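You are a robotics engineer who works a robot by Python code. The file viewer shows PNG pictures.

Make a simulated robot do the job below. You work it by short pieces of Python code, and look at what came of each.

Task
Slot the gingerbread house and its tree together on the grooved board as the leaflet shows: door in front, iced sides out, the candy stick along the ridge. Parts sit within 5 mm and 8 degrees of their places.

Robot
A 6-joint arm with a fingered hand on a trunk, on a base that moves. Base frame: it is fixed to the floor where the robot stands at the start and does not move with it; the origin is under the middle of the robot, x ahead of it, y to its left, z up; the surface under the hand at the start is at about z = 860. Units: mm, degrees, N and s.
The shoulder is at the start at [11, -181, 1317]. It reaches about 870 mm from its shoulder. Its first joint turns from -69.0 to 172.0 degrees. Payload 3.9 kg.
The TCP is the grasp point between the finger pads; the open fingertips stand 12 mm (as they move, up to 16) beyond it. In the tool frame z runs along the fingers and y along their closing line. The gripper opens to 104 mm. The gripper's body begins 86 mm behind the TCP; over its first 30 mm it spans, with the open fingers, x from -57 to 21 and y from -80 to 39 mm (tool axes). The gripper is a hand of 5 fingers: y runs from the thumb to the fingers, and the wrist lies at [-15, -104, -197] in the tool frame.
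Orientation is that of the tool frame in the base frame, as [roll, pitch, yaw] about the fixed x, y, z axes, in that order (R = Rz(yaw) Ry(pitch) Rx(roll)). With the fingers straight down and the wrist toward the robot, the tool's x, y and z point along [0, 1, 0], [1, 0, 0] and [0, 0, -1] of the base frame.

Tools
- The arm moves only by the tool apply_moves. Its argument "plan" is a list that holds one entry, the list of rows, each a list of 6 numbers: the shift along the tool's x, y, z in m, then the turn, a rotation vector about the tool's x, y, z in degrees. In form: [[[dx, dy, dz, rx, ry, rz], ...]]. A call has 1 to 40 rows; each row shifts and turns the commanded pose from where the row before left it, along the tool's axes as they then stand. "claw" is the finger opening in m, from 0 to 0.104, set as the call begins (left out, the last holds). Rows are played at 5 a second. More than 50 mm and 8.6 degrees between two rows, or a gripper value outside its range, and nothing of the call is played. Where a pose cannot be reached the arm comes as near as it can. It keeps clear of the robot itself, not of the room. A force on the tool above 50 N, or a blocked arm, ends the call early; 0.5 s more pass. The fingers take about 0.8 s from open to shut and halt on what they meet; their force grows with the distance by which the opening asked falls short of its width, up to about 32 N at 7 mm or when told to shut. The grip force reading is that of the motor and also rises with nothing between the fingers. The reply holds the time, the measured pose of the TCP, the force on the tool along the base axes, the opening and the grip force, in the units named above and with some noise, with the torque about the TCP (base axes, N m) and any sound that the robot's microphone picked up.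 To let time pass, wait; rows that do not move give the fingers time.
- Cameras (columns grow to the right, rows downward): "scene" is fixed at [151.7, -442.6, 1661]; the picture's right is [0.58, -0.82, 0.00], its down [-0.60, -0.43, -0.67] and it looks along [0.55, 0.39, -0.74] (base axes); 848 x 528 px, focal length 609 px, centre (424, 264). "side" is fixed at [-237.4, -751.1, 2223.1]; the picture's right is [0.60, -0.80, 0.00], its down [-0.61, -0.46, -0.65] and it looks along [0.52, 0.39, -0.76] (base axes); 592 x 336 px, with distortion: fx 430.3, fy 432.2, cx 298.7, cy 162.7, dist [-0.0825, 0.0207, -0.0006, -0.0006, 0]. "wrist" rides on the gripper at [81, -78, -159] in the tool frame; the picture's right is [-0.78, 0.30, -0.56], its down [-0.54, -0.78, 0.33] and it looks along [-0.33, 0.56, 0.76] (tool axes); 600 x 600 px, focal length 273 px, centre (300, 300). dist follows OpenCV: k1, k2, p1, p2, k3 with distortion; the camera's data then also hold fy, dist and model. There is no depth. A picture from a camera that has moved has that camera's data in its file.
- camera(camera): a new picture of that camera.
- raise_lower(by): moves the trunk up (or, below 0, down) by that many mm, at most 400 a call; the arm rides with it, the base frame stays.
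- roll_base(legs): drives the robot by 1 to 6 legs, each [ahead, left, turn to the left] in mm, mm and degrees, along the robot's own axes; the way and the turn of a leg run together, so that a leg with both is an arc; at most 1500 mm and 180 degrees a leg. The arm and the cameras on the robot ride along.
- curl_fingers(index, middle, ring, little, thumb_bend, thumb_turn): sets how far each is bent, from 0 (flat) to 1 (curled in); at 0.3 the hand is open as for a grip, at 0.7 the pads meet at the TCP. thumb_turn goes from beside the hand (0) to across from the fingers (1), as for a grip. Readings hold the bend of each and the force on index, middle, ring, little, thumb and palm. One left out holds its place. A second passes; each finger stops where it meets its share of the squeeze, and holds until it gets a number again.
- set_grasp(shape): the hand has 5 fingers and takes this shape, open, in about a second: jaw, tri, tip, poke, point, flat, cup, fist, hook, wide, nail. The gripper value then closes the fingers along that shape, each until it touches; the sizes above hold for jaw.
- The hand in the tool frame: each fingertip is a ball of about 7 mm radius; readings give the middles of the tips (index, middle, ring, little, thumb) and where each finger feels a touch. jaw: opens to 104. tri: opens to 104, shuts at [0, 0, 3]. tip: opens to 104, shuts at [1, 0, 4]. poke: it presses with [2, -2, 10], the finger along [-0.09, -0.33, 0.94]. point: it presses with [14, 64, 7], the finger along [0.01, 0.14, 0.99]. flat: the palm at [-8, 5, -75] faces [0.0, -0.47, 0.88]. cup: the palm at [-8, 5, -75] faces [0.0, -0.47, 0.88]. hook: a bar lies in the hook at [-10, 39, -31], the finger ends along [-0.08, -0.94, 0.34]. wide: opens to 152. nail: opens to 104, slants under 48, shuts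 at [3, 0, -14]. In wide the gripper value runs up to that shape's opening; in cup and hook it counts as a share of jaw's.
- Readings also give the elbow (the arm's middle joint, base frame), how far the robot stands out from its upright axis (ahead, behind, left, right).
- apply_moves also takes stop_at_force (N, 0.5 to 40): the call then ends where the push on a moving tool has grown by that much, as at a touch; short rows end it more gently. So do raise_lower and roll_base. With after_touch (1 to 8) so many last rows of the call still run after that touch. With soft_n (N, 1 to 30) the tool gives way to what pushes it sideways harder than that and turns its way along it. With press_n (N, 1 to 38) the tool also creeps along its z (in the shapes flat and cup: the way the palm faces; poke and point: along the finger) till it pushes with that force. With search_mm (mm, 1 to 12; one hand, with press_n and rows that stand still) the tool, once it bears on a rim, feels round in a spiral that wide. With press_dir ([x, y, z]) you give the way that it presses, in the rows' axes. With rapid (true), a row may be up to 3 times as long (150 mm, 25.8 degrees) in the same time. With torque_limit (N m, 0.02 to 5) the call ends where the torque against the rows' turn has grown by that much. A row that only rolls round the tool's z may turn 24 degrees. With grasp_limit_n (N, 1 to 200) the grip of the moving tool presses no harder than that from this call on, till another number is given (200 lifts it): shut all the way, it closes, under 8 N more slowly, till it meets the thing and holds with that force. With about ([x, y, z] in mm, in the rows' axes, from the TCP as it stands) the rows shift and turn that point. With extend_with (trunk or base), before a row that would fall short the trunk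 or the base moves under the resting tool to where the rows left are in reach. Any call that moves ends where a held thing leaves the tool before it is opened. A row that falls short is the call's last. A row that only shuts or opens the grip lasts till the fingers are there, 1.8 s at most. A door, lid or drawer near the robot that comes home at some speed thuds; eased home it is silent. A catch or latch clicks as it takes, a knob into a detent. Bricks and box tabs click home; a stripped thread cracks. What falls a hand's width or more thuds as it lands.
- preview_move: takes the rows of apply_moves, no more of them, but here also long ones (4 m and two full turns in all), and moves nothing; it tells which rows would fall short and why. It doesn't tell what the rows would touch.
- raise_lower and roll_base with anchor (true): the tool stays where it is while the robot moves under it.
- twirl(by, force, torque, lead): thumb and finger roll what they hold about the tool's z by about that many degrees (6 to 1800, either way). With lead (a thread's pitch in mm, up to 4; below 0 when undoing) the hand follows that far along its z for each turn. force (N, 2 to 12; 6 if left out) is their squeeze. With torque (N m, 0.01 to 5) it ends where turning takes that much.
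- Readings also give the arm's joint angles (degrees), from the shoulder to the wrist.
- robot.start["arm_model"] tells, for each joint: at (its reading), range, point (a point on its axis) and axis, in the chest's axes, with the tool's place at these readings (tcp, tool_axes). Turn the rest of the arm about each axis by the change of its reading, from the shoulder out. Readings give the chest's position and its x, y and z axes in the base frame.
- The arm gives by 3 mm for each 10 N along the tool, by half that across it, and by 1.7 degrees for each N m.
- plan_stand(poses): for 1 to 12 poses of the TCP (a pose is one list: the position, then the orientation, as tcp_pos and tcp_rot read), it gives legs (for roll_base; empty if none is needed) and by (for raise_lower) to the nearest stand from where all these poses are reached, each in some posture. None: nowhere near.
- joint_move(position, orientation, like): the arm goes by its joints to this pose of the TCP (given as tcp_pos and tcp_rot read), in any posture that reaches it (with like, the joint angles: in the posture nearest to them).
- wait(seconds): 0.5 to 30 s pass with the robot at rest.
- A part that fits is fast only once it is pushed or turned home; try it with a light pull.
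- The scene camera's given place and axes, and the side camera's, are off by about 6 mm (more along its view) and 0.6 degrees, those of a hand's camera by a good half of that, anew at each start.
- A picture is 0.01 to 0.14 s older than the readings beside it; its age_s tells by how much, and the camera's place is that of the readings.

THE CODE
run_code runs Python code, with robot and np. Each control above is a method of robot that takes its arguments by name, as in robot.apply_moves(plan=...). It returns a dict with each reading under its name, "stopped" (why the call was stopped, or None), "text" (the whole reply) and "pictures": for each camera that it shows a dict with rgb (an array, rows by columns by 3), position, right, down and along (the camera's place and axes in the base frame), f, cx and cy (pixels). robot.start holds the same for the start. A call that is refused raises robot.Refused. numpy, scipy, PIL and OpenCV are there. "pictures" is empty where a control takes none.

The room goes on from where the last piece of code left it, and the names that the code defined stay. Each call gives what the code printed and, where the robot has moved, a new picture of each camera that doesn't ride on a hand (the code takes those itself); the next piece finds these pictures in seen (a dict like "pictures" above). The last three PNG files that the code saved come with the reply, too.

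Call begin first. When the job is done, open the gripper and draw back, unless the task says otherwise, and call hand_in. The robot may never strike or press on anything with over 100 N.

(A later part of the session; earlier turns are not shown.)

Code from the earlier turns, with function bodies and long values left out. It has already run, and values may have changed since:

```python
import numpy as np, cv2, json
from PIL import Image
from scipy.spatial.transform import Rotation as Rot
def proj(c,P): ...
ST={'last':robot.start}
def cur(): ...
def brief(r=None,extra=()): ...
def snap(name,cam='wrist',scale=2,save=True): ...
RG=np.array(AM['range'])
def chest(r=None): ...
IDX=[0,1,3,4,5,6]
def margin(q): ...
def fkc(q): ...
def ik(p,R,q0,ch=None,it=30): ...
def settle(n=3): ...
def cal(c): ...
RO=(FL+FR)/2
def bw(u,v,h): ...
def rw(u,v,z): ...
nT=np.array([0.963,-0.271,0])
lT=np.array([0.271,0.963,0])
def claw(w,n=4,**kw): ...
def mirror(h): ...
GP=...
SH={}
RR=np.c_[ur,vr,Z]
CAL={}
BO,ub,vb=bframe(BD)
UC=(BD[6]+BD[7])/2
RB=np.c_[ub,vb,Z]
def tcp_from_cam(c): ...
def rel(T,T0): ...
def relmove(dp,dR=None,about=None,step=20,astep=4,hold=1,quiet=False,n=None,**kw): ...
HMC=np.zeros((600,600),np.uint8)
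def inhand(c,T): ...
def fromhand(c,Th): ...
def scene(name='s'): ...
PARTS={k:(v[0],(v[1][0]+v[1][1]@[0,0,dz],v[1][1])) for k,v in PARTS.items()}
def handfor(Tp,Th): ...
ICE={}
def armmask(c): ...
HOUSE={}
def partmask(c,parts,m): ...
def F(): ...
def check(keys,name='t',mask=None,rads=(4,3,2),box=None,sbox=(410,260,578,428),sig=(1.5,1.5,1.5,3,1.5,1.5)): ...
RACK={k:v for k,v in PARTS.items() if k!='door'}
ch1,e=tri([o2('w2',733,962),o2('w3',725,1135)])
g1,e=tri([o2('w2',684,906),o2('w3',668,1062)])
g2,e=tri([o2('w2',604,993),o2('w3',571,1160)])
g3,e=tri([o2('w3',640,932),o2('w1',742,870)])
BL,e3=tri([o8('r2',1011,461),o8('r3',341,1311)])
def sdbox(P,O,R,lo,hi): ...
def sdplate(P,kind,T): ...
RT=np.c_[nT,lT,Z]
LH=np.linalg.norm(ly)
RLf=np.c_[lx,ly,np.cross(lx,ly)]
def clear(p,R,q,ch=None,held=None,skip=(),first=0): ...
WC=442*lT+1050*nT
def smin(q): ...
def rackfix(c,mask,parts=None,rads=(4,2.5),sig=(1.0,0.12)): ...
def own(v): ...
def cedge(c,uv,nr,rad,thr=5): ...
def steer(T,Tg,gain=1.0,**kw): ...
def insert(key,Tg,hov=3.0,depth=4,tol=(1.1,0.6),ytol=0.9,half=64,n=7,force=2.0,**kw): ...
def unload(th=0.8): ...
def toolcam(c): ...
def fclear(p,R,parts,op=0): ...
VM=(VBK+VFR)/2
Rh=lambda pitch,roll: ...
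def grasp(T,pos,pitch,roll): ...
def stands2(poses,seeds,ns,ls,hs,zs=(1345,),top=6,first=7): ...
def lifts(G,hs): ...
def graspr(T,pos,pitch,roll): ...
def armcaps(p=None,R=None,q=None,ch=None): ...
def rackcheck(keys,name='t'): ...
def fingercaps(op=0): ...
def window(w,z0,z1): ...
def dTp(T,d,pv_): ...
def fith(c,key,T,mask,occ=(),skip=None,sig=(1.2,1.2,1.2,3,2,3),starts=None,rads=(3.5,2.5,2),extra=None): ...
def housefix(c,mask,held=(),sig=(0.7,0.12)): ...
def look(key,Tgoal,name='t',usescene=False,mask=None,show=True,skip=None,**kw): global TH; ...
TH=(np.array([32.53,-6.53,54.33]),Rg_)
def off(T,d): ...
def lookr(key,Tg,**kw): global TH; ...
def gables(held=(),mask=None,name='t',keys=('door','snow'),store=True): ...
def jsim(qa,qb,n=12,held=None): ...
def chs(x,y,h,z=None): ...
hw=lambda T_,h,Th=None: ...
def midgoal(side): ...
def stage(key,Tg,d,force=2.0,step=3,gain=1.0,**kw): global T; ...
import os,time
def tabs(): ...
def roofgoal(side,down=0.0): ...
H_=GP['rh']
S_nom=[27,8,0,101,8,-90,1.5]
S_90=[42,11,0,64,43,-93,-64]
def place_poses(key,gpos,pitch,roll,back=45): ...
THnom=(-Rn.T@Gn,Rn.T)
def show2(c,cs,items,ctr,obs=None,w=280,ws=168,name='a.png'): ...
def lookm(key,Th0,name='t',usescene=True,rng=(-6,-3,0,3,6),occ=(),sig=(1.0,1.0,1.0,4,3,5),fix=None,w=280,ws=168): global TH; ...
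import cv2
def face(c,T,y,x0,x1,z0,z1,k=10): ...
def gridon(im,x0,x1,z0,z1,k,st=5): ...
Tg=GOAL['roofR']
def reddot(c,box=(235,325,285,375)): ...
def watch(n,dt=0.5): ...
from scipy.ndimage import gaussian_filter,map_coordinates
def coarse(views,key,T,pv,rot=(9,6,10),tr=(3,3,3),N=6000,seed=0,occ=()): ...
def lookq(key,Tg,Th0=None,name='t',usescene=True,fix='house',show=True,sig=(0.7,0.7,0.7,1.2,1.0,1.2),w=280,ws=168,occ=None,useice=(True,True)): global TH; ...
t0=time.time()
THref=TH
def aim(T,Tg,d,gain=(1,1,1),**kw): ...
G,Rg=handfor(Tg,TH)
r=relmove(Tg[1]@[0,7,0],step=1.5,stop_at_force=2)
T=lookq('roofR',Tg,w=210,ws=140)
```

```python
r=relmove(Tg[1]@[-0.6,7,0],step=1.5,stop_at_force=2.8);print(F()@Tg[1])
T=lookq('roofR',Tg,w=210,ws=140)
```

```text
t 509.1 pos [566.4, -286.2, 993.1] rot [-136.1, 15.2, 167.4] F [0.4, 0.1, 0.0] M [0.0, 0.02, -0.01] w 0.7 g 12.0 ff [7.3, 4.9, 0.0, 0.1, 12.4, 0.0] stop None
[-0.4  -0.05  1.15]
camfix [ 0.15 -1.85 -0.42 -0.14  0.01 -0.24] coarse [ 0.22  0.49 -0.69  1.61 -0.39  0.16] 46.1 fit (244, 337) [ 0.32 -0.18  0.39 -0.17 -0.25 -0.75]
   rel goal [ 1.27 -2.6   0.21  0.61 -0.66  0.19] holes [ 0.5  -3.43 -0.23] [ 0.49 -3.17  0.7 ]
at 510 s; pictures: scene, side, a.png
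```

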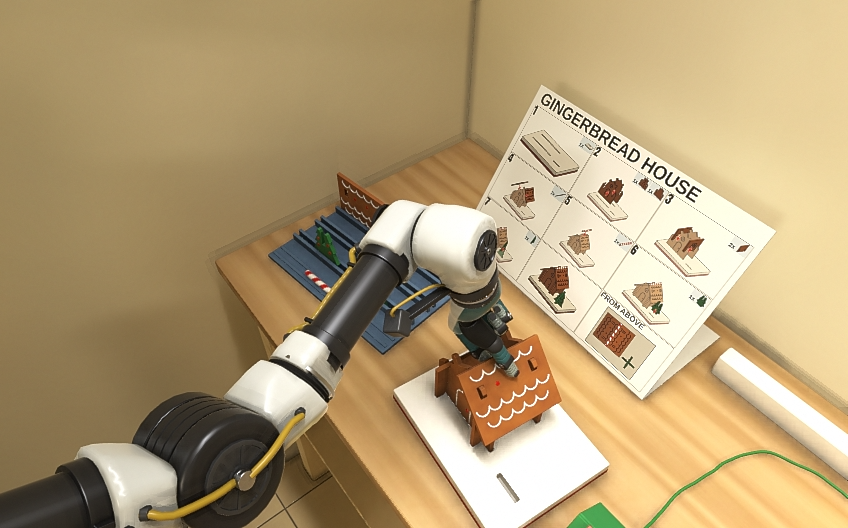

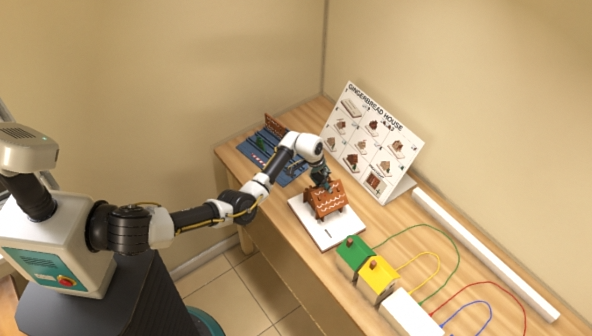

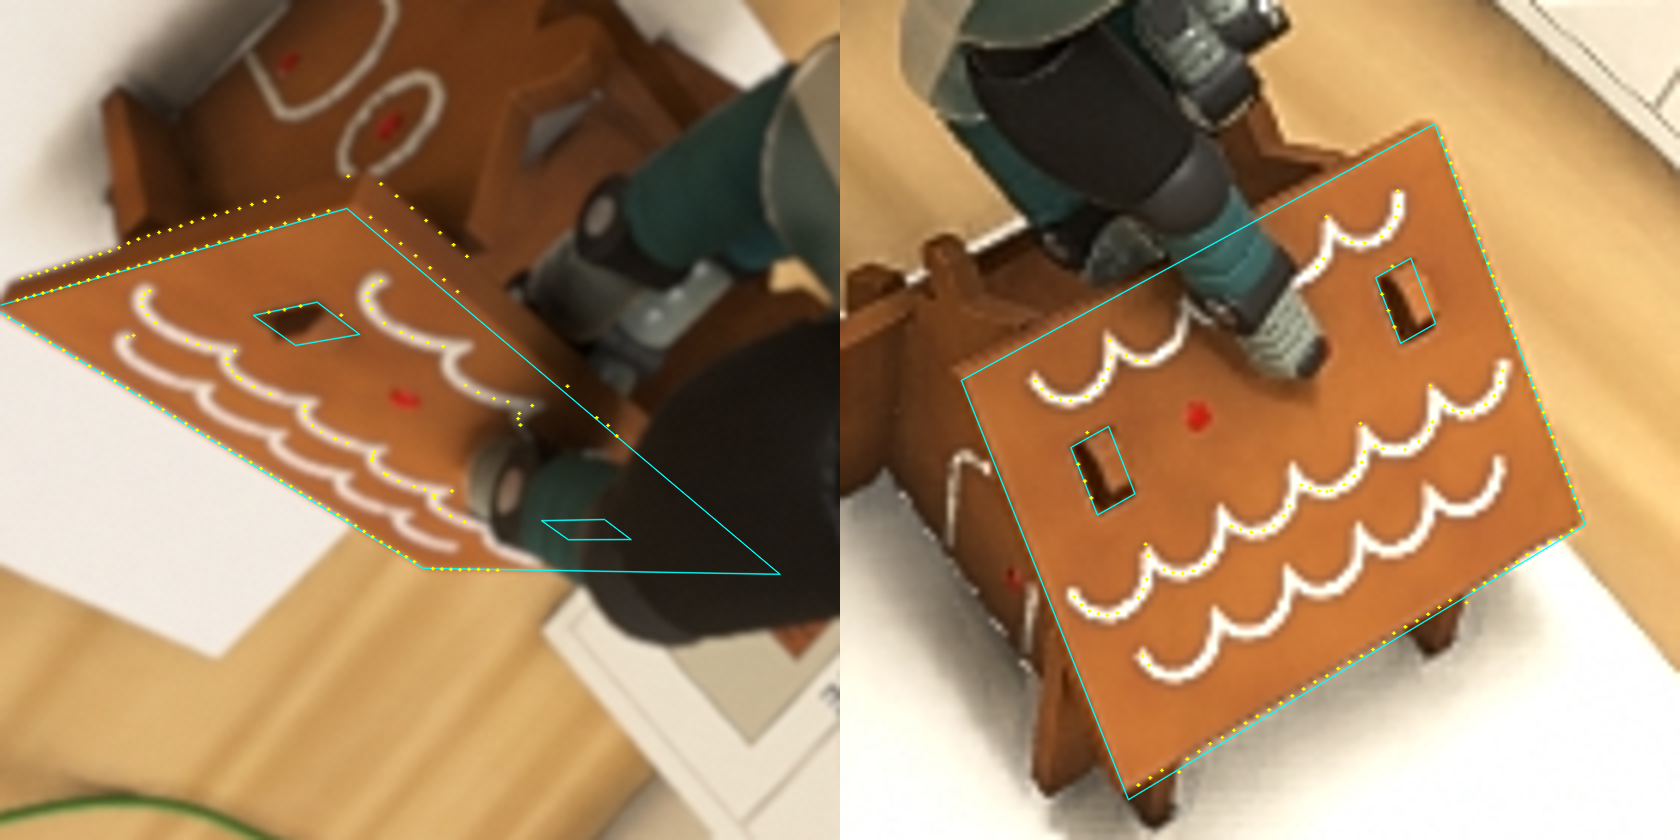

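```python
r=relmove(Tg[1]@[-0.3,3.6,-0.8],step=1,stop_at_force=2.8);print(F()@Tg[1])
T=lookq('roofR',Tg,show=False)
e=rel(T,Tg)
if abs(e[1])<2:
    claw(0,3,grasp_limit_n=4);r=claw(18,5);brief(r,['fingertips']);print(F()@Tg[1])
    HOUSE['roofR']=('roof',off(Tg,[0,0,-1.5]))
    p,R=cur()
    for dirn in (-R[:,2],Tg[1][:,2],Tg[1]@[0,0.1,1]):
        print(dirn@Tg[1],[fclear(p+dirn*b,R,HOUSE,10) for b in (0,10,20,30,40,50)])
    T=lookq('roofR',Tg,w=210,ws=140)
```

```text
t 510.8 pos [565.7, -283.5, 991.1] rot [-136.1, 15.2, 167.3] F [0.3, 0.8, 1.9] M [0.05, -0.02, -0.01] w 0.7 g 11.8 ff [7.2, 4.7, 0.0, 0.0, 12.7, 0.0] stop None
[-0.31 -1.1   1.36]
camfix [ 0.29 -0.78 -0.09 -0.01  0.   -0.25] coarse [ 0.18  0.58 -0.68  1.24 -0.29 -0.2 ] 46.4 fit (245, 339) [ 0.26 -0.45  0.61  0.3  -0.43 -0.72]
   rel goal [ 1.02  0.26  0.18  0.76 -0.67 -0.15] holes [ 0.26 -0.51 -0.25] [ 0.25 -0.72  0.68]
t 514.2 pos [564.7, -283.4, 988.6] rot [-136.1, 15.2, 167.4] F [-0.1, -0.3, -0.1] M [0.0, 0.0, 0.02] w 17.0 g 0.0 ff [0.1, 0.1, 0.0, 0.0, 0.0, 0.0] stop None ('fingertips', [[9.0, 15.9, 4.4], [-7.9, 16.8, 4.3], [-23.6, -6.2, -55.9], [-37.1, -7.3, -61.0], [0.2, -16.8, 2.7]])
[-0.27  0.    0.02]
[-0.32 -0.04  0.95] [(1.5, 'roofR', 2), (1.2, 'roofR', 2), (0.8, 'roofR', 2), (1.6, 'roofR', 1), (6.6, 'roofR', 1), (14.8, 'roofR', 1)]
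[-0.  0.  1.] [(1.5, 'roofR', 2), (1.5, 'roofR', 2), (1.5, 'roofR', 2), (3.0, 'roofR', 1), (9.2, 'roofR', 1), (18.0, 'roofR', 1)]
[-0.   0.1  1. ] [(1.5, 'roofR', 2), (1.9, 'roofR', 0), (0.9, 'roofR', 0), (1.7, 'roofR', 0), (9.3, 'roofR', 0), (18.5, 'roofR', 0)]
camfix [ 0.9  -1.91 -0.36 -0.1  -0.03 -0.36] coarse [ 0.44 -0.44 -0.6   1.3  -0.4   0.51] 45.4 fit (242, 334) [ 0.3  -0.42  0.56  0.09 -0.52 -1.15]
   rel goal [ 1.57  0.17 -0.11  0.46 -0.9   0.15] holes [ 0.52 -0.46 -0.73] [ 0.51 -0.27  0.53]
at 515 s; pictures: scene, side, a.png
```

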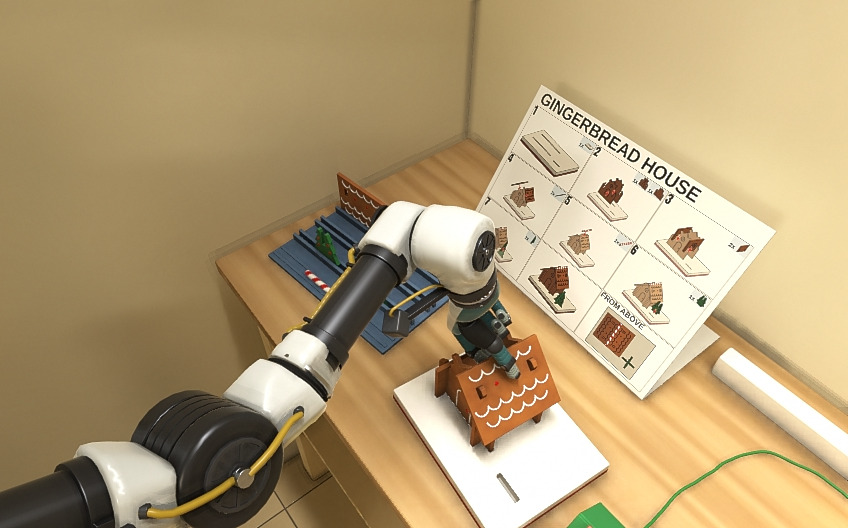

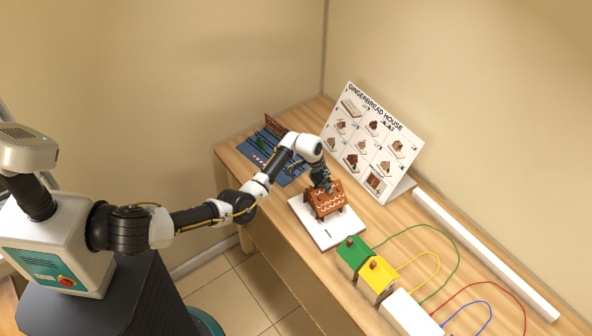

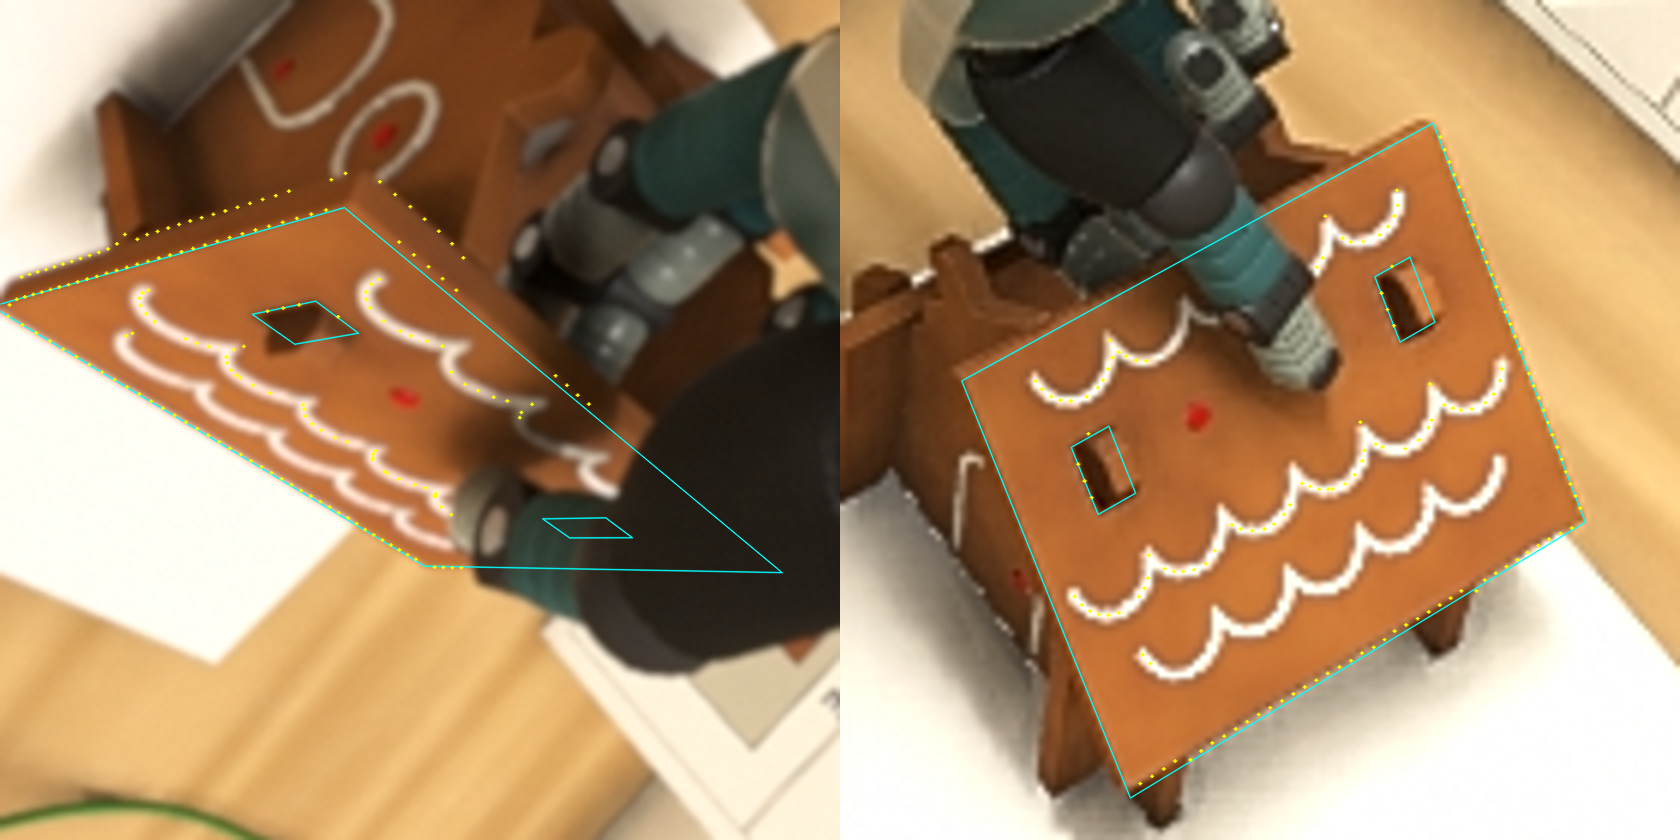

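```python
HOUSE['roofR']=('roof',T)
r=relmove(Tg[1]@[-3,0,44],step=5,stop_at_force=2.8);print(F())
if not r['stopped']: r=relmove([0,0,50],step=12,stop_at_force=4)
settle(1)
check(['roofR'],sbox=(410,300,578,468))
```

```text
t 516.9 pos [574.7, -254.4, 1020.2] rot [-136.1, 15.2, 167.4] F [0.4, 0.4, 0.2] M [0.02, -0.02, -0.01] w 17.0 g 0.1 ff [0.1, 0.0, 0.0, 0.0, 0.0, 0.0] stop None
[-0.13  0.02  0.03]
t 519.8 pos [574.1, -253.6, 1071.9] rot [-136.1, 15.2, 167.4] F [0.5, 0.1, 0.4] M [0.02, 0.04, -0.01] w 17.0 g 0.1 ff [0.0, 0.0, 0.0, 0.0, 0.0, 0.0] stop None
roofR [ 2.14  2.45 -0.62  1.25 -0.74 -0.45] [(186, 0.37), (75, 0.19), (96, 0.27), (95, 0.13)]
at 520 s; pictures: scene, side, a.png
```

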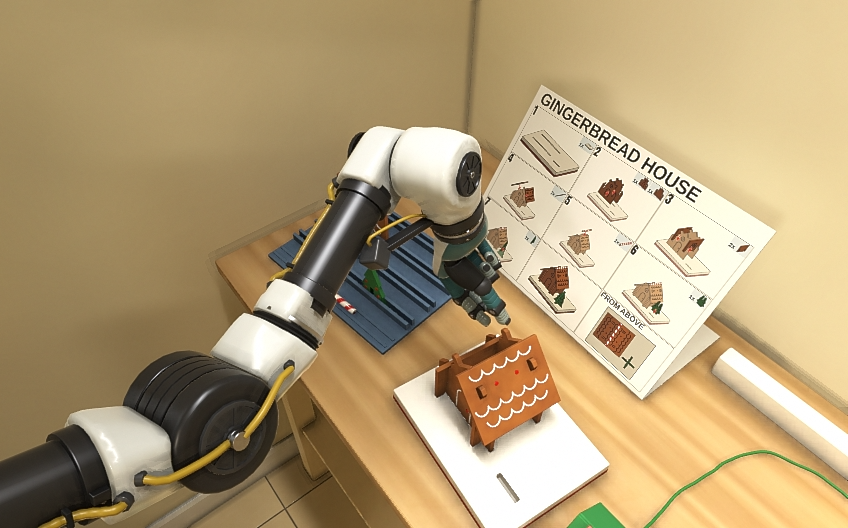

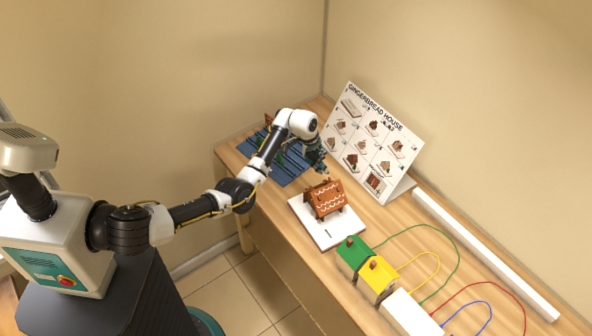

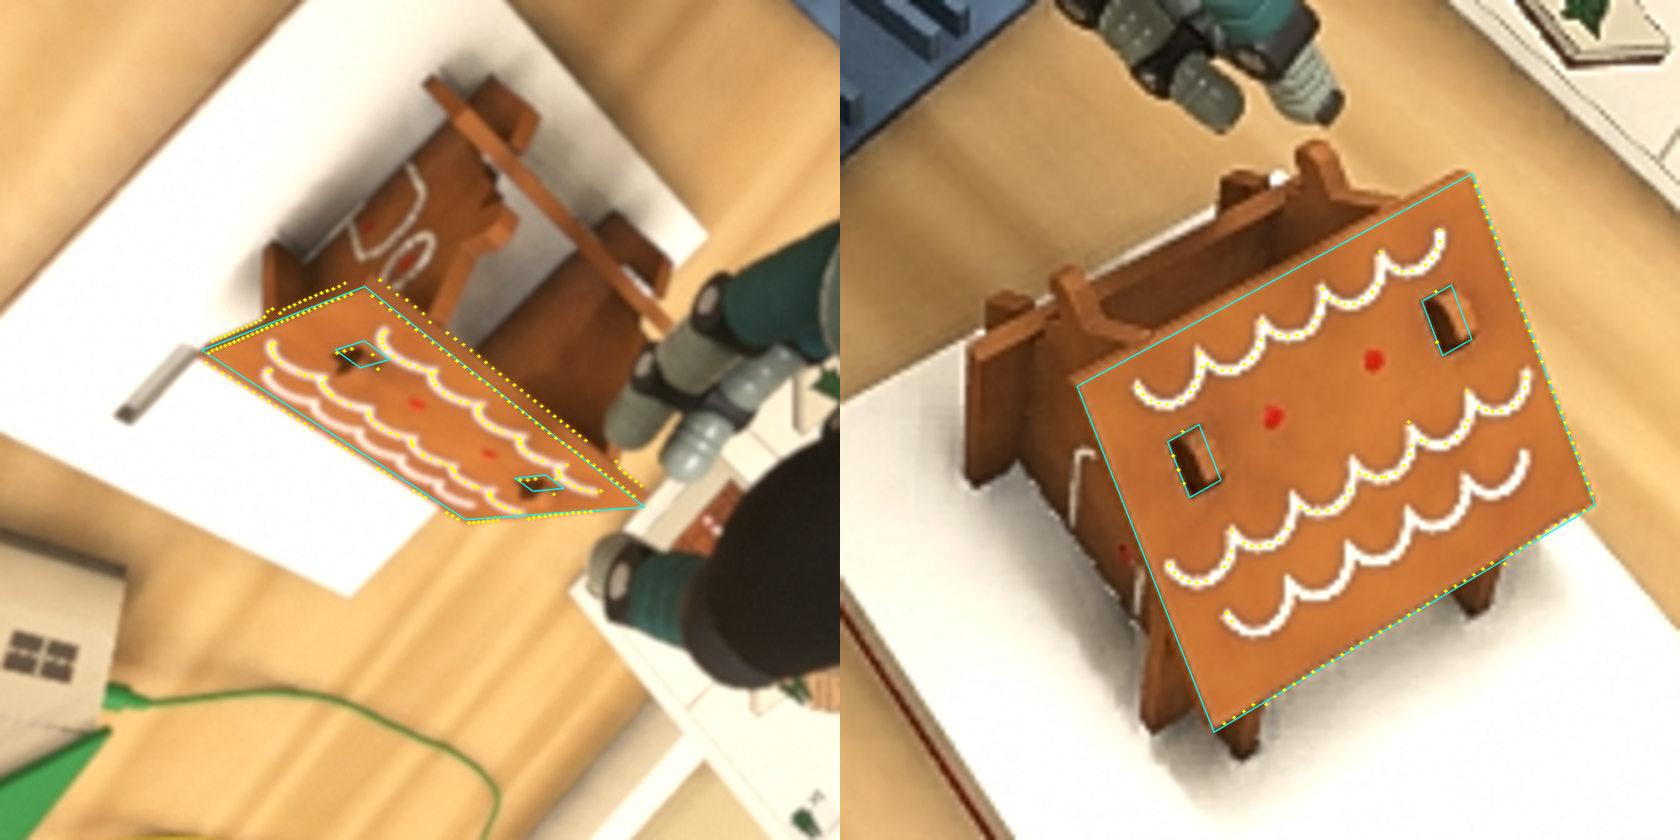

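```python
HOUSE['roofR']=('roof',T)
seedsA=[S_nom,S_90,[30,10,0,90,-60,-60,60],[30,10,0,90,60,-60,-60],[40,20,0,60,-90,-60,90],[40,20,0,60,0,-30,0],[20,40,0,90,90,-60,-90],[20,40,0,90,-90,60,0],[20,40,0,90,90,60,0]]
def gposL(roll,dep,gap=3.0):
    ins=18.3-gap-(9*np.cos(np.radians(roll))+4*np.sin(np.radians(roll))+7);return [GP['rw']-ins,1.3,H_-dep]
t0=time.time()
for roll in (70,80,90):
    gp=gposL(roll,26);Gk,Rk=grasp(RACK['roofL'][1],gp,1,roll);pk=[(Gk-Rk[:,2]*40,Rk),(Gk,Rk),(Gk+[0,0,60],Rk),(Gk+[0,0,130],Rk)]
    print('roll',roll,gp,'pick');o=stands2(pk,seedsA,(-160,-80,0,80),(-200,-100,0,100),(0,25,50,75),zs=(1345,1200),top=3)
    print('place');o=stands2(place_poses('roofL',gp,1,roll,35),seedsA,(-240,-160,-80,0,80),(-100,0,100),(-25,0,25,50),zs=(1345,1200),top=3)
    print(time.time()-t0)
```

```text
roll 70 [np.float64(60.336951773074645), 1.3, 72.06426863576031] pick
(45, 80, -200, 50, 1200, (23, -214), [29, 26, 95, 14, -50, 88]) (-46.3, 'doorH', 10)
(42, 0, 0, 25, 1200, (0, 0), [38, 20, 89, 41, -55, 59]) (-16.1, 'wallLH', 10)
(36, 0, 100, 25, 1200, (27, 96), [26, 40, 98, 57, -48, 64]) (-14.8, 'doorH', 10)
place
(20, -160, -100, 50, 1345, (-181, -53), [-16, 45, 103, -7, -94, -136]) (66.3, 'roofRH', 7)
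(19, -240, -100, 50, 1345, (-258, -31), [-6, 48, 87, -4, -84, -142]) (66.3, 'roofRH', 7)
(18, 0, -100, 25, 1345, (-27, -96), [-3, 6, 125, 139, 95, -4]) (66.3, 'roofRH', 7)
24.159895181655884
roll 80 [np.float64(59.0020646110512), 1.3, 72.06426863576031] pick
(37, 80, 0, 25, 1200, (77, -22), [24, 17, 107, 37, -48, 71]) (-44.9, 'wallLH', 10)
(33, 0, 0, 25, 1200, (0, 0), [34, 21, 88, 49, -44, 60]) (-36.9, 'wallLH', 10)
(27, 0, -100, 25, 1200, (-27, -96), [45, 8, 73, 39, -41, 54]) (-35.6, 'wallLH', 10)
place
(33, -240, 0, 50, 1345, (-231, 65), [-26, 58, 89, 0, -81, -119]) (69.6, 'roofRH', 7)
(26, -240, -100, 50, 1345, (-258, -31), [1, 39, 77, -19, -84, -139]) (69.6, 'roofRH', 7)
(24, -80, -100, 25, 1345, (-104, -75), [7, 9, 107, 134, 90, 5]) (69.6, 'roofRH', 7)
46.89991021156311
roll 90 [np.float64(57.5), 1.3, 72.06426863576031] pick
(27, 80, -200, 75, 1345, (23, -214), [-24, 64, 70, -87, -33, -106]) (-54.3, 'roofRH', 10)
(25, 80, -100, 25, 1200, (50, -118), [32, 1, 91, 34, -37, 62]) (-45.9, 'doorH', 10)
(22, 0, 100, 0, 1200, (27, 96), [45, 2, 71, 67, -50, 34]) (-31.8, 'doorH', 10)
place
(31, -240, -100, 50, 1345, (-258, -31), [8, 33, 65, -31, -83, -132]) (68.4, 'wallLH', 7)
(31, -240, 0, 50, 1345, (-231, 65), [-12, 47, 78, -16, -84, -122]) (68.4, 'wallLH', 7)
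(31, -160, -100, 25, 1345, (-181, -53), [21, 10, 83, 127, 83, 18]) (68.4, 'wallLH', 7)
71.19466471672058
at 520 s; pictures: none, as the robot has not moved
```

```python
def stands3(poses,seeds,ns,ls,hs,zs=(1345,),top=5,first=4,skip=(),mmin=8,kc=0.7):
    res=[]
    for n_ in ns:
      for l_ in ls:
        b=n_*nT+l_*lT
        for h in hs:
          for z in zs:
           ch=chs(b[0],b[1],h,z);got=[]
           for q0 in seeds:
            q=np.array(q0,float);mm=999;qs=[]
            for p,R in poses:
                q,e=ik(p,R,q,ch,it=15)
                if e>1 or (not qs and any(np.abs(q-g).max()<3 for g in got)): mm=-999;break
                if not qs: got.append(q)
                mm=min(mm,margin(q),smin(q)-10);qs.append(q)
                if mm<mmin:break
            if mm>=mmin:
                cc=min(clear(p,R,q,ch,first=first,skip=skip) for (p,R),q in zip(poses,qs))
                res.append((round(min(mm,cc[0]*kc)),round(mm),cc,(n_,l_),(round(b[0]),round(b[1]),h),z,[int(a) for a in qs[0][IDX]],qs))
    res.sort(key=lambda r:-r[0])
    for r_ in res[:top]: print(r_[:7])
    return res
print('house in rack coords',(bw(UC,VM,0)-RO)@RR)
seedsP=[[26,0,40,0,98,57,-48,64][1:],[26,40,0,98,57,-48,64],[-24,100,0,90,-87,-33,-106],[-30,120,0,100,120,-60,60]]
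t0=time.time()
for roll in (65,70,80):
    gp=gposL(roll,24);Gk,Rk=grasp(RACK['roofL'][1],gp,1,roll);pk=[(Gk-Rk[:,2]*30,Rk),(Gk,Rk),(Gk+[0,0,100],Rk)]
    print('roll',roll,'pick');o=stands3(pk,seedsP[1:],(-120,-40,40,120),(-60,20,100),(25,45,65,85),zs=(1345,1230),top=5,first=7)
    print(time.time()-t0)
```

```text
house in rack coords [324.33  42.17 882.95]
roll 65 pick
(5, 10, (7.5, 'trees', 8), (-120, -60), (-132, -25, 45), 1230, [40, 43, 46, 76, -33, 25])
(5, 20, (7.5, 'trees', 8), (-120, 20), (-110, 52, 45), 1230, [24, 54, 57, 91, -31, 26])
(5, 22, (7.5, 'trees', 8), (-120, 100), (-88, 129, 45), 1230, [9, 66, 57, 120, -29, 12])
(5, 33, (7.5, 'trees', 8), (-40, -60), (-55, -47, 25), 1230, [43, 15, 58, 48, -39, 34])
(5, 11, (7.5, 'trees', 8), (-40, -60), (-55, -47, 45), 1345, [20, 37, 59, 77, -20, 27])
2.9480762481689453
roll 70 pick
(2, 17, (2.8, 'trees', 8), (-120, 20), (-110, 52, 45), 1230, [25, 54, 52, 104, -31, 16])
(2, 23, (2.8, 'trees', 8), (-120, 100), (-88, 129, 45), 1230, [13, 64, 51, 131, -32, 2])
(2, 26, (2.8, 'trees', 8), (-40, -60), (-55, -47, 25), 1230, [43, 16, 56, 57, -36, 29])
(2, 35, (2.8, 'trees', 8), (-40, 20), (-33, 30, 25), 1230, [33, 25, 68, 65, -39, 32])
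(2, 10, (2.8, 'trees', 8), (-40, 20), (-33, 30, 45), 1345, [9, 49, 59, 125, -20, -3])
5.936412334442139
roll 80 pick
(-4, 13, (-6.3, 'doorH', 10), (-120, 100), (-88, 129, 45), 1230, [22, 59, 34, 142, -44, -12])
(-5, 14, (-7.2, 'doorH', 10), (-40, 100), (-11, 107, 45), 1345, [10, 40, 28, -14, 47, 132])
(-10, 22, (-14.1, 'doorH', 10), (40, 100), (66, 85, 25), 1345, [12, 33, 67, 119, -30, -7])
(-11, 8, (-15.1, 'doorH', 10), (-40, -60), (-55, -47, 65), 1345, [-6, 46, 45, 26, 30, 110])
(-11, 18, (-15.6, 'doorH', 10), (40, 20), (44, 8, 25), 1345, [20, 23, 63, 103, -29, -1])
8.838887453079224
at 520 s; pictures: none, as the robot has not moved
```

```python
print(list(CAL.keys())); print([ (k,(PARTS[k][1][0]-RO)@RR) for k in PARTS])
for k,c in CAL.items():
    if k[0] in 'rpc' or k in('sfree',): print(k,((np.array(c['position'])-RO)@RR).round(),proj(c,rw(-64,60,910))[0].round(),proj(c,rw(58,60,910))[0].round())
```

```text
['w1', 'w2', 'w3', 'w4', 'b0', 'b1', 'b2', 'b3', 'b4', 'b5', 'b6', 'b7', 'b8', 'r0', 'r1', 'r2', 'r3', 'r4', 'r5', 'r6', 'r7', 'p2', 't', 's', 'p0', 'hs1', 'hs2', 'hs3', 'hs4', 'c1', 'c2', 'sfree']
[('door', array([ 72.22, 213.42, 866.7 ])), ('snow', array([-75.81, 213.17, 866.7 ])), ('roofR', array([ 72.36, 163.64, 866.7 ])), ('roofL', array([-75.46, 162.7 , 866.7 ])), ('wallR', array([ 72.62, 112.97, 866.7 ])), ('wallL', array([ 72.52, 112.78, 866.7 ]))]
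r0 [  56.   -3. 1234.] [ 85. 305.] [153. 405.]
r1 [  97.   39. 1208.] [-217.  367.] [ 20. 443.]
r2 [  62.  149. 1234.] [-326.  568.] [-32. 608.]
r3 [ -44.  109. 1234.] [-10. 506.] [129. 593.]
r4 [ -35.    0. 1207.] [ 65. 430.] [193. 502.]
r5 [  55.    9. 1225.] [154. 441.] [247. 532.]
r6 [ 163.   28. 1226.] [ 74. 385.] [150. 463.]
r7 [ 186.   46. 1226.] [138. 252.] [114. 342.]
p2 [ -11.  135. 1144.] [-143.  554.] [133. 602.]
p0 [ -13.  135. 1187.] [-85. 523.] [130. 569.]
c1 [ 480. -135. 1160.] [277. 123.] [267. 163.]
c2 [ 201.  203. 1162.] [ -20. 1083.] [ 96. 669.]
sfree [ 564. -339. 1663.] [322. 244.] [370. 282.]
at 520 s; pictures: none, as the robot has not moved
```

```python
TA0=(rw(-64,63,866.7),RR);TB0=(rw(58,63,866.7),RR)
ims=[]
for cc in (CAL['sfree'],CAL['r0'],CAL['c1']):
    ims.append(np.hstack([gridon(face(cc,T_,-3.5,-45,45,0,90,6),-45,45,0,90,6,10)[:540,:540] for T_ in (TA0,TB0)]))
Image.fromarray(np.vstack(ims)).save('a.png')
```

```text
at 520 s; pictures: a.png
```

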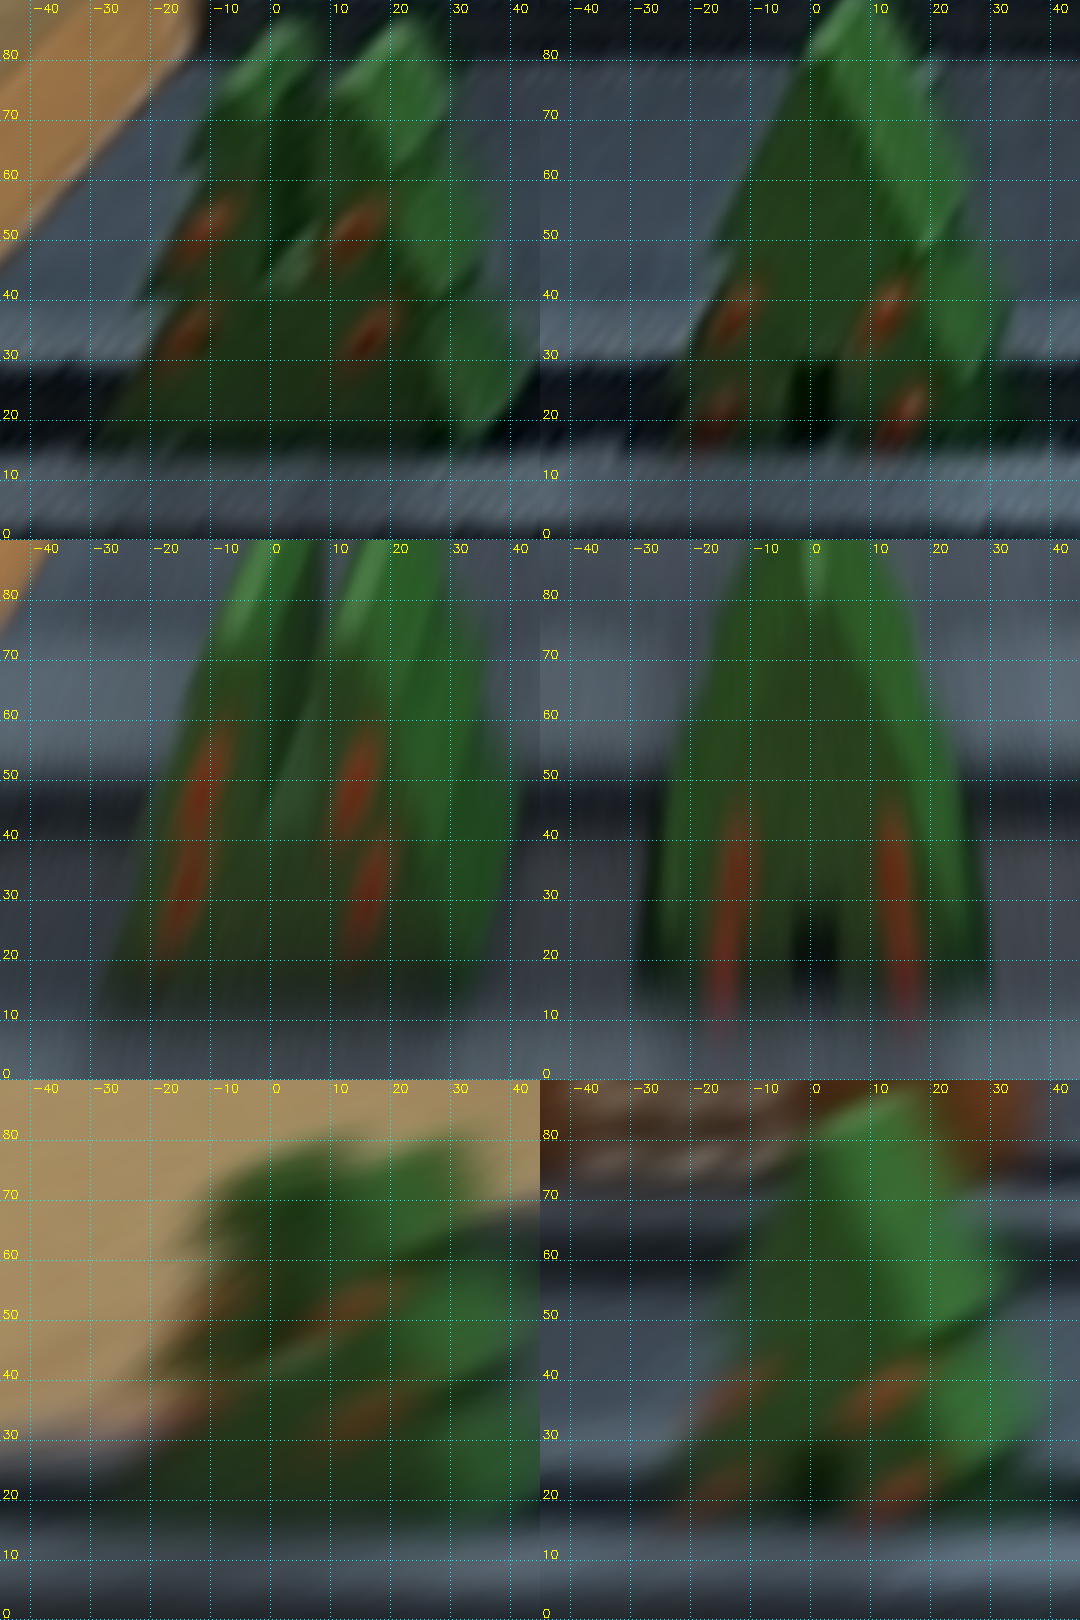

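```python
SH['treeA']=[mirror([(20,0),(20,15),(31,15),(20,38),(24,38),(14,61),(17,61),(10,74),(4.5,74),(4.5,42)])]
SH['treeB']=[mirror([(4.5,27),(4.5,0),(31,0),(20,23),(24,23),(14,46),(17,46),(0.5,81)])]
TREES={'treeA':('treeA',(rw(-63,63,866.7),RR)),'treeB':('treeB',(rw(58.5,63,866.7),RR))}
def envdist(P,skip=()):
    D={'table':sdbox(P,np.zeros(3),RT,(436,-3000,780),(1100,430,861)),'wallL':WC@lT-12-P@lT,'wallB':WC@nT-10-P@nT,'leaf':sdbox(P,BL,RLf,(0,0,-5),(425,LH,0)),
       'board':sdbox(P,BO,RB,(0,-190,-23),(250,0,0)),'rack':sdbox(P,RO,RR,(-149,0,860),(149,235,879)),'decor':sdbox(P,np.zeros(3),RT,(g2@nT-10,-1200,860),(g3@nT+10,g1@lT+5,ch1[2]+5))}
    for k,v in list(HOUSE.items()): D[k+'H']=sdplate(P,*v)
    for k,v in list(RACK.items())+list(TREES.items()): D[k+'R']=sdplate(P,*v)
    return {k:v for k,v in D.items() if k not in skip}
t0=time.time()
for roll in (68,72,76):
    gp=gposL(roll,24);Gk,Rk=grasp(RACK['roofL'][1],gp,1,roll);pk=[(Gk-Rk[:,2]*30,Rk),(Gk,Rk),(Gk+[0,0,100],Rk)]
    print('roll',roll,'pick',gp);o=stands3(pk,seedsP[1:],(-120,-80,-40,0,40,80,120),(-60,20,60,100),(25,35,45,55,65),zs=(1345,1280,1200),top=6,first=6)
    print(time.time()-t0)
```

```text
roll 68 pick [np.float64(60.580194759010354), 1.3, 74.06426863576031]
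(14, 15, (19.5, 'doorH', 10), (-80, 100), (-50, 118, 25), 1280, [40, 33, 45, 88, -42, 5])
(14, 14, (22.4, 'doorH', 10), (-80, 100), (-50, 118, 45), 1345, [13, 54, 40, 138, -35, -18])
(14, 15, (19.6, 'doorH', 10), (-40, 100), (-11, 107, 25), 1345, [31, 31, 48, 96, -38, -1])
(13, 13, (21.1, 'doorH', 10), (-120, 100), (-88, 129, 45), 1280, [21, 58, 39, 126, -38, -6])
(11, 11, (20.0, 'doorH', 10), (-80, 60), (-61, 79, 45), 1345, [18, 51, 41, 129, -32, -13])
(11, 19, (15.7, 'doorH', 10), (-40, 100), (-11, 107, 35), 1345, [15, 45, 59, 112, -29, 0])
13.846116065979004
roll 72 pick [np.float64(60.08537901455514), 1.3, 74.06426863576031]
(7, 10, (9.4, 'doorH', 10), (-120, 20), (-110, 52, 55), 1280, [14, 62, 34, 146, -34, -15])
(5, 13, (6.6, 'doorH', 10), (-120, 20), (-110, 52, 35), 1200, [44, 40, 44, 87, -40, 15])
(5, 19, (6.9, 'doorH', 10), (-120, 60), (-99, 90, 35), 1200, [39, 45, 49, 93, -40, 15])
(5, 22, (7.8, 'doorH', 10), (-120, 100), (-88, 129, 35), 1200, [34, 49, 50, 101, -41, 13])
(5, 21, (6.8, 'doorH', 10), (-80, 100), (-50, 118, 35), 1280, [23, 47, 53, 112, -35, 3])
(5, 17, (7.6, 'doorH', 10), (-40, 100), (-11, 107, 35), 1345, [17, 44, 52, 123, -33, -9])
26.77926278114319
roll 76 pick [np.float64(59.55847996550099), 1.3, 74.06426863576031]
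(2, 19, (2.5, 'doorH', 10), (-80, 100), (-50, 118, 35), 1280, [26, 47, 46, 121, -38, -5])
(2, 16, (2.8, 'doorH', 10), (-40, 100), (-11, 107, 35), 1345, [21, 43, 43, 132, -38, -18])
(1, 15, (1.3, 'doorH', 10), (-80, 60), (-61, 79, 35), 1280, [30, 42, 45, 114, -36, -2])
(1, 13, (1.3, 'doorH', 10), (-40, 60), (-22, 69, 35), 1345, [25, 39, 43, 125, -36, -16])
(0, 19, (-0.4, 'doorH', 10), (-120, 100), (-88, 129, 35), 1200, [36, 49, 45, 108, -42, 7])
(0, 21, (0.4, 'doorH', 10), (0, 100), (27, 96, 25), 1345, [21, 32, 57, 111, -35, -5])
40.38493227958679
at 520 s; pictures: none, as the robot has not moved
```

```python
def armpts(q,ch=None):
    cp,cR=ch or chest();pp,RR_,P,A=fkc(np.array(q,float));return cp+P@cR.T,A@cR.T
def arm2(q,ch=None):
    P,A=armpts(q,ch);a5,a6,a7=A[3],A[4],A[5];w=P[4];e=P[3]+a5*((w-P[3])@a5);o=(w-e)/np.linalg.norm(w-e)
    return [(P[3]-a5*60,P[3]+a5*20,48),(P[3]+a5*20,e,36),(e-o*10,w+o*18,42),(w,w+a7*60,42)]
cs=scene();caps=arm2(ST['last']['joint angles']);im=cv2.resize(cs['rgb'],None,fx=2,fy=2,interpolation=cv2.INTER_CUBIC)
for a,b,r_ in caps:
    for s in np.linspace(0,1,4):
        X=a+(b-a)*s;uv=proj(cs,X)[0];rad=r_*cs['f']/((X-cs['position'])@cs['along']);cv2.circle(im,(int(uv[0]*2),int(uv[1]*2)),int(rad*2),(0,255,255),1)
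Image.fromarray(im).save('a.png');print(armpts(ST['last']['joint angles']))
```

```text
(array([[ -88.48,  -47.42, 1348.81],
       [ -53.5 , -107.71, 1348.76],
       [ 242.82, -154.07, 1205.72],
       [ 344.19, -150.4 , 1209.37],
       [ 542.82, -182.39, 1285.43],
       [ 555.49, -192.03, 1232.76]]), array([[ 0.5 , -0.87, -0.  ],
       [-0.53, -0.31, -0.79],
       [ 0.02, -0.94,  0.35],
       [ 0.94,  0.14,  0.31],
       [ 0.08, -0.98,  0.2 ],
       [ 0.23, -0.18, -0.96]]))
at 520 s; pictures: a.png
```

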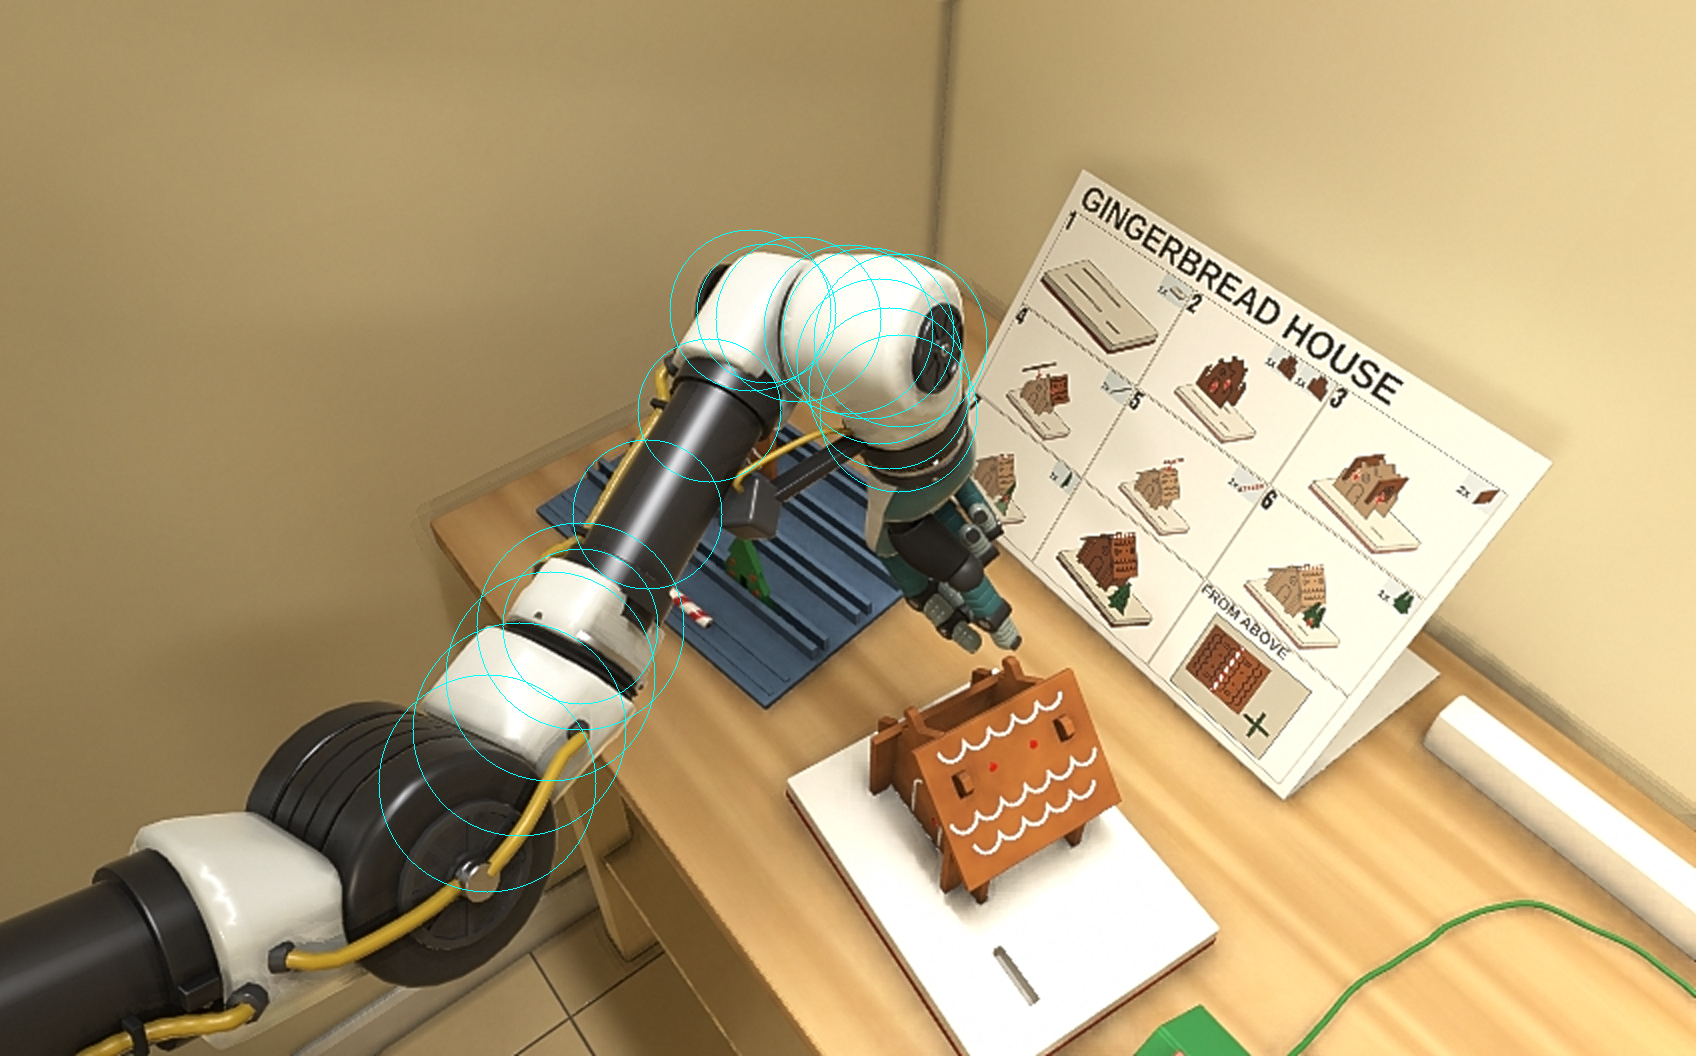

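```python
def armcaps(p=None,R=None,q=None,ch=None):
    if p is None: p,R=cur()
    q=ST['last']['joint angles'] if q is None else q;P,A=armpts(q,ch);t=lambda *a:p+R@np.array(a,float)
    return [(t(0,-14,0),t(3,-32,-49),10),(t(3,-32,-49),t(5,-42,-90),18),(t(9,10,2),t(11.5,28,-34),9),(t(-9,10,2),t(-9,30,-35),9),(t(11.5,28,-34),t(12,22,-75),10),(t(-28,22,-38),t(-44.5,16,-42),9),(t(5,18,-82),t(-44,14,-85),16),(t(-17,0,-105),t(-15,-50,-135),38),(t(-15,-55,-135),t(-15,-104,-197),44),(t(81,-78,-159),t(30,-80,-170),24)]+arm2(q,ch)[2::-1]+[(P[3],P[2],62),(P[2],P[1],66)]
def branches(p,R,ch,n=40):
    rng_=np.random.default_rng(1);out=[]
    for i in range(n):
        q0=rng_.uniform(RG[:,0],RG[:,1]+1e-9);q,e=ik(p,R,q0,ch,it=40)
        if e<1 and margin(q)>-15 and not any(np.abs(q-g).max()<3 for g in out): out.append(q)
    return out
gp=gposL(82,22,2.5);Gk,Rk=grasp(RACK['roofL'][1],gp,1,82);print(gp)
seedsP=[]
for b in ((-50,118,35,1280),(30,0,60,1345),(0,-100,60,1230)):
    for q in branches(Gk,Rk,chs(*b)):
        print(b,q.round(),round(margin(q)),clear(Gk,Rk,q,chs(*b),first=6))
        if not any(np.abs(q-g).max()<40 for g in seedsP): seedsP.append(q)
print(len(seedsP))
t0=time.time()
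for roll in (78,82,86):
    gp=gposL(roll,22,2.5);Gk,Rk=grasp(RACK['roofL'][1],gp,1,roll);pk=[(Gk-Rk[:,2]*25,Rk),(Gk,Rk),(Gk+[0,0,100],Rk)]
    print('roll',roll,'pick',gp);o=stands3(pk,seedsP,(-120,-60,0,60,120),(-60,20,100),(15,30,45,60),zs=(1345,1230),top=6,first=6)
    print(time.time()-t0)
```

```text
[np.float64(58.21363018360687), 1.3, 76.06426863576031]
(-50, 118, 35, 1280) [ 35.  43.   0.  33. 128. -44. -16.] 31 (16.3, 'rack', 6)
(-50, 118, 35, 1280) [ 51.  41.   0.   7. 125. -55. -29.] 5 (16.3, 'rack', 6)
(30, 0, 60, 1345) [-23.  49.   0.  77.  64.  26.  76.] 43 (16.3, 'rack', 6)
(30, 0, 60, 1345) [ -19.   56.    0.   56. -142.  -33.  -68.] 22 (16.3, 'rack', 6)
(0, -100, 60, 1230) [-79. 115.   0.  70. -54. -61. -82.] -13 (16.3, 'rack', 6)
(0, -100, 60, 1230) [ -13.   64.    0.   70. -123.  -15.  -84.] 41 (-24.5, 'roofRH', 11)
(0, -100, 60, 1230) [-16.  67.   0.  91. 127.  20.  27.] 37 (-0.1, 'roofRH', 13)
(0, -100, 60, 1230) [-77. 125.   0.  88. 142.  70.  81.] -11 (16.3, 'rack', 6)
6
roll 78 pick [np.float64(58.78379562029505), 1.3, 76.06426863576031]
(16, 28, (22.4, 'doorH', 10), (0, -60), (-16, -58, 30), 1230, [28, 21, 73, 62, -29, 39])
(16, 25, (22.6, 'doorH', 10), (0, 20), (5, 19, 30), 1230, [18, 33, 82, 73, -27, 40])
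(15, 15, (21.4, 'doorH', 10), (0, 100), (27, 96, 30), 1230, [7, 47, 86, 97, -21, 31])
(15, 19, (21.6, 'doorH', 10), (60, -60), (42, -74, 15), 1230, [31, 0, 75, 50, -37, 33])
(15, 29, (22.0, 'doorH', 10), (60, 20), (63, 3, 15), 1230, [23, 9, 85, 57, -40, 36])
(15, 41, (22.1, 'doorH', 10), (60, 100), (85, 80, 15), 1230, [16, 22, 91, 70, -38, 36])
6.583842992782593
roll 82 pick [np.float64(58.21363018360687), 1.3, 76.06426863576031]
(11, 20, (16.3, 'rack', 6), (-60, 20), (-52, 36, 30), 1230, [33, 33, 56, 99, -33, 11])
(11, 25, (16.3, 'rack', 6), (-60, 100), (-31, 113, 30), 1230, [24, 43, 60, 115, -34, 7])
(11, 16, (16.3, 'rack', 6), (0, -60), (-16, -58, 15), 1230, [44, 5, 50, 75, -34, 12])
(11, 23, (16.3, 'rack', 6), (0, -60), (-16, -58, 30), 1230, [28, 22, 71, 72, -26, 32])
(11, 30, (16.3, 'rack', 6), (0, 20), (5, 19, 15), 1230, [35, 13, 64, 77, -38, 19])
(11, 14, (16.3, 'rack', 6), (0, 20), (5, 19, 30), 1345, [27, 29, 46, 123, -34, -17])
13.169976234436035
roll 86 pick [np.float64(57.61806446473642), 1.3, 76.06426863576031]
(7, 18, (9.4, 'board', 10), (-60, 20), (-52, 36, 30), 1230, [35, 33, 51, 110, -34, 2])
(7, 24, (9.6, 'board', 10), (-60, 100), (-31, 113, 30), 1230, [26, 43, 55, 123, -37, 0])
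(7, 8, (9.3, 'board', 10), (0, -60), (-16, -58, 15), 1230, [45, 6, 45, 87, -33, 3])
(7, 18, (9.4, 'board', 10), (0, -60), (-16, -58, 30), 1230, [28, 22, 68, 84, -25, 23])
(7, 17, (9.4, 'board', 10), (0, 20), (5, 19, 30), 1230, [18, 34, 77, 97, -23, 22])
(7, 10, (10.1, 'rack', 6), (0, 20), (5, 19, 60), 1345, [-15, 55, 44, -151, -43, -55])
19.305484294891357
at 520 s; pictures: none, as the robot has not moved
```

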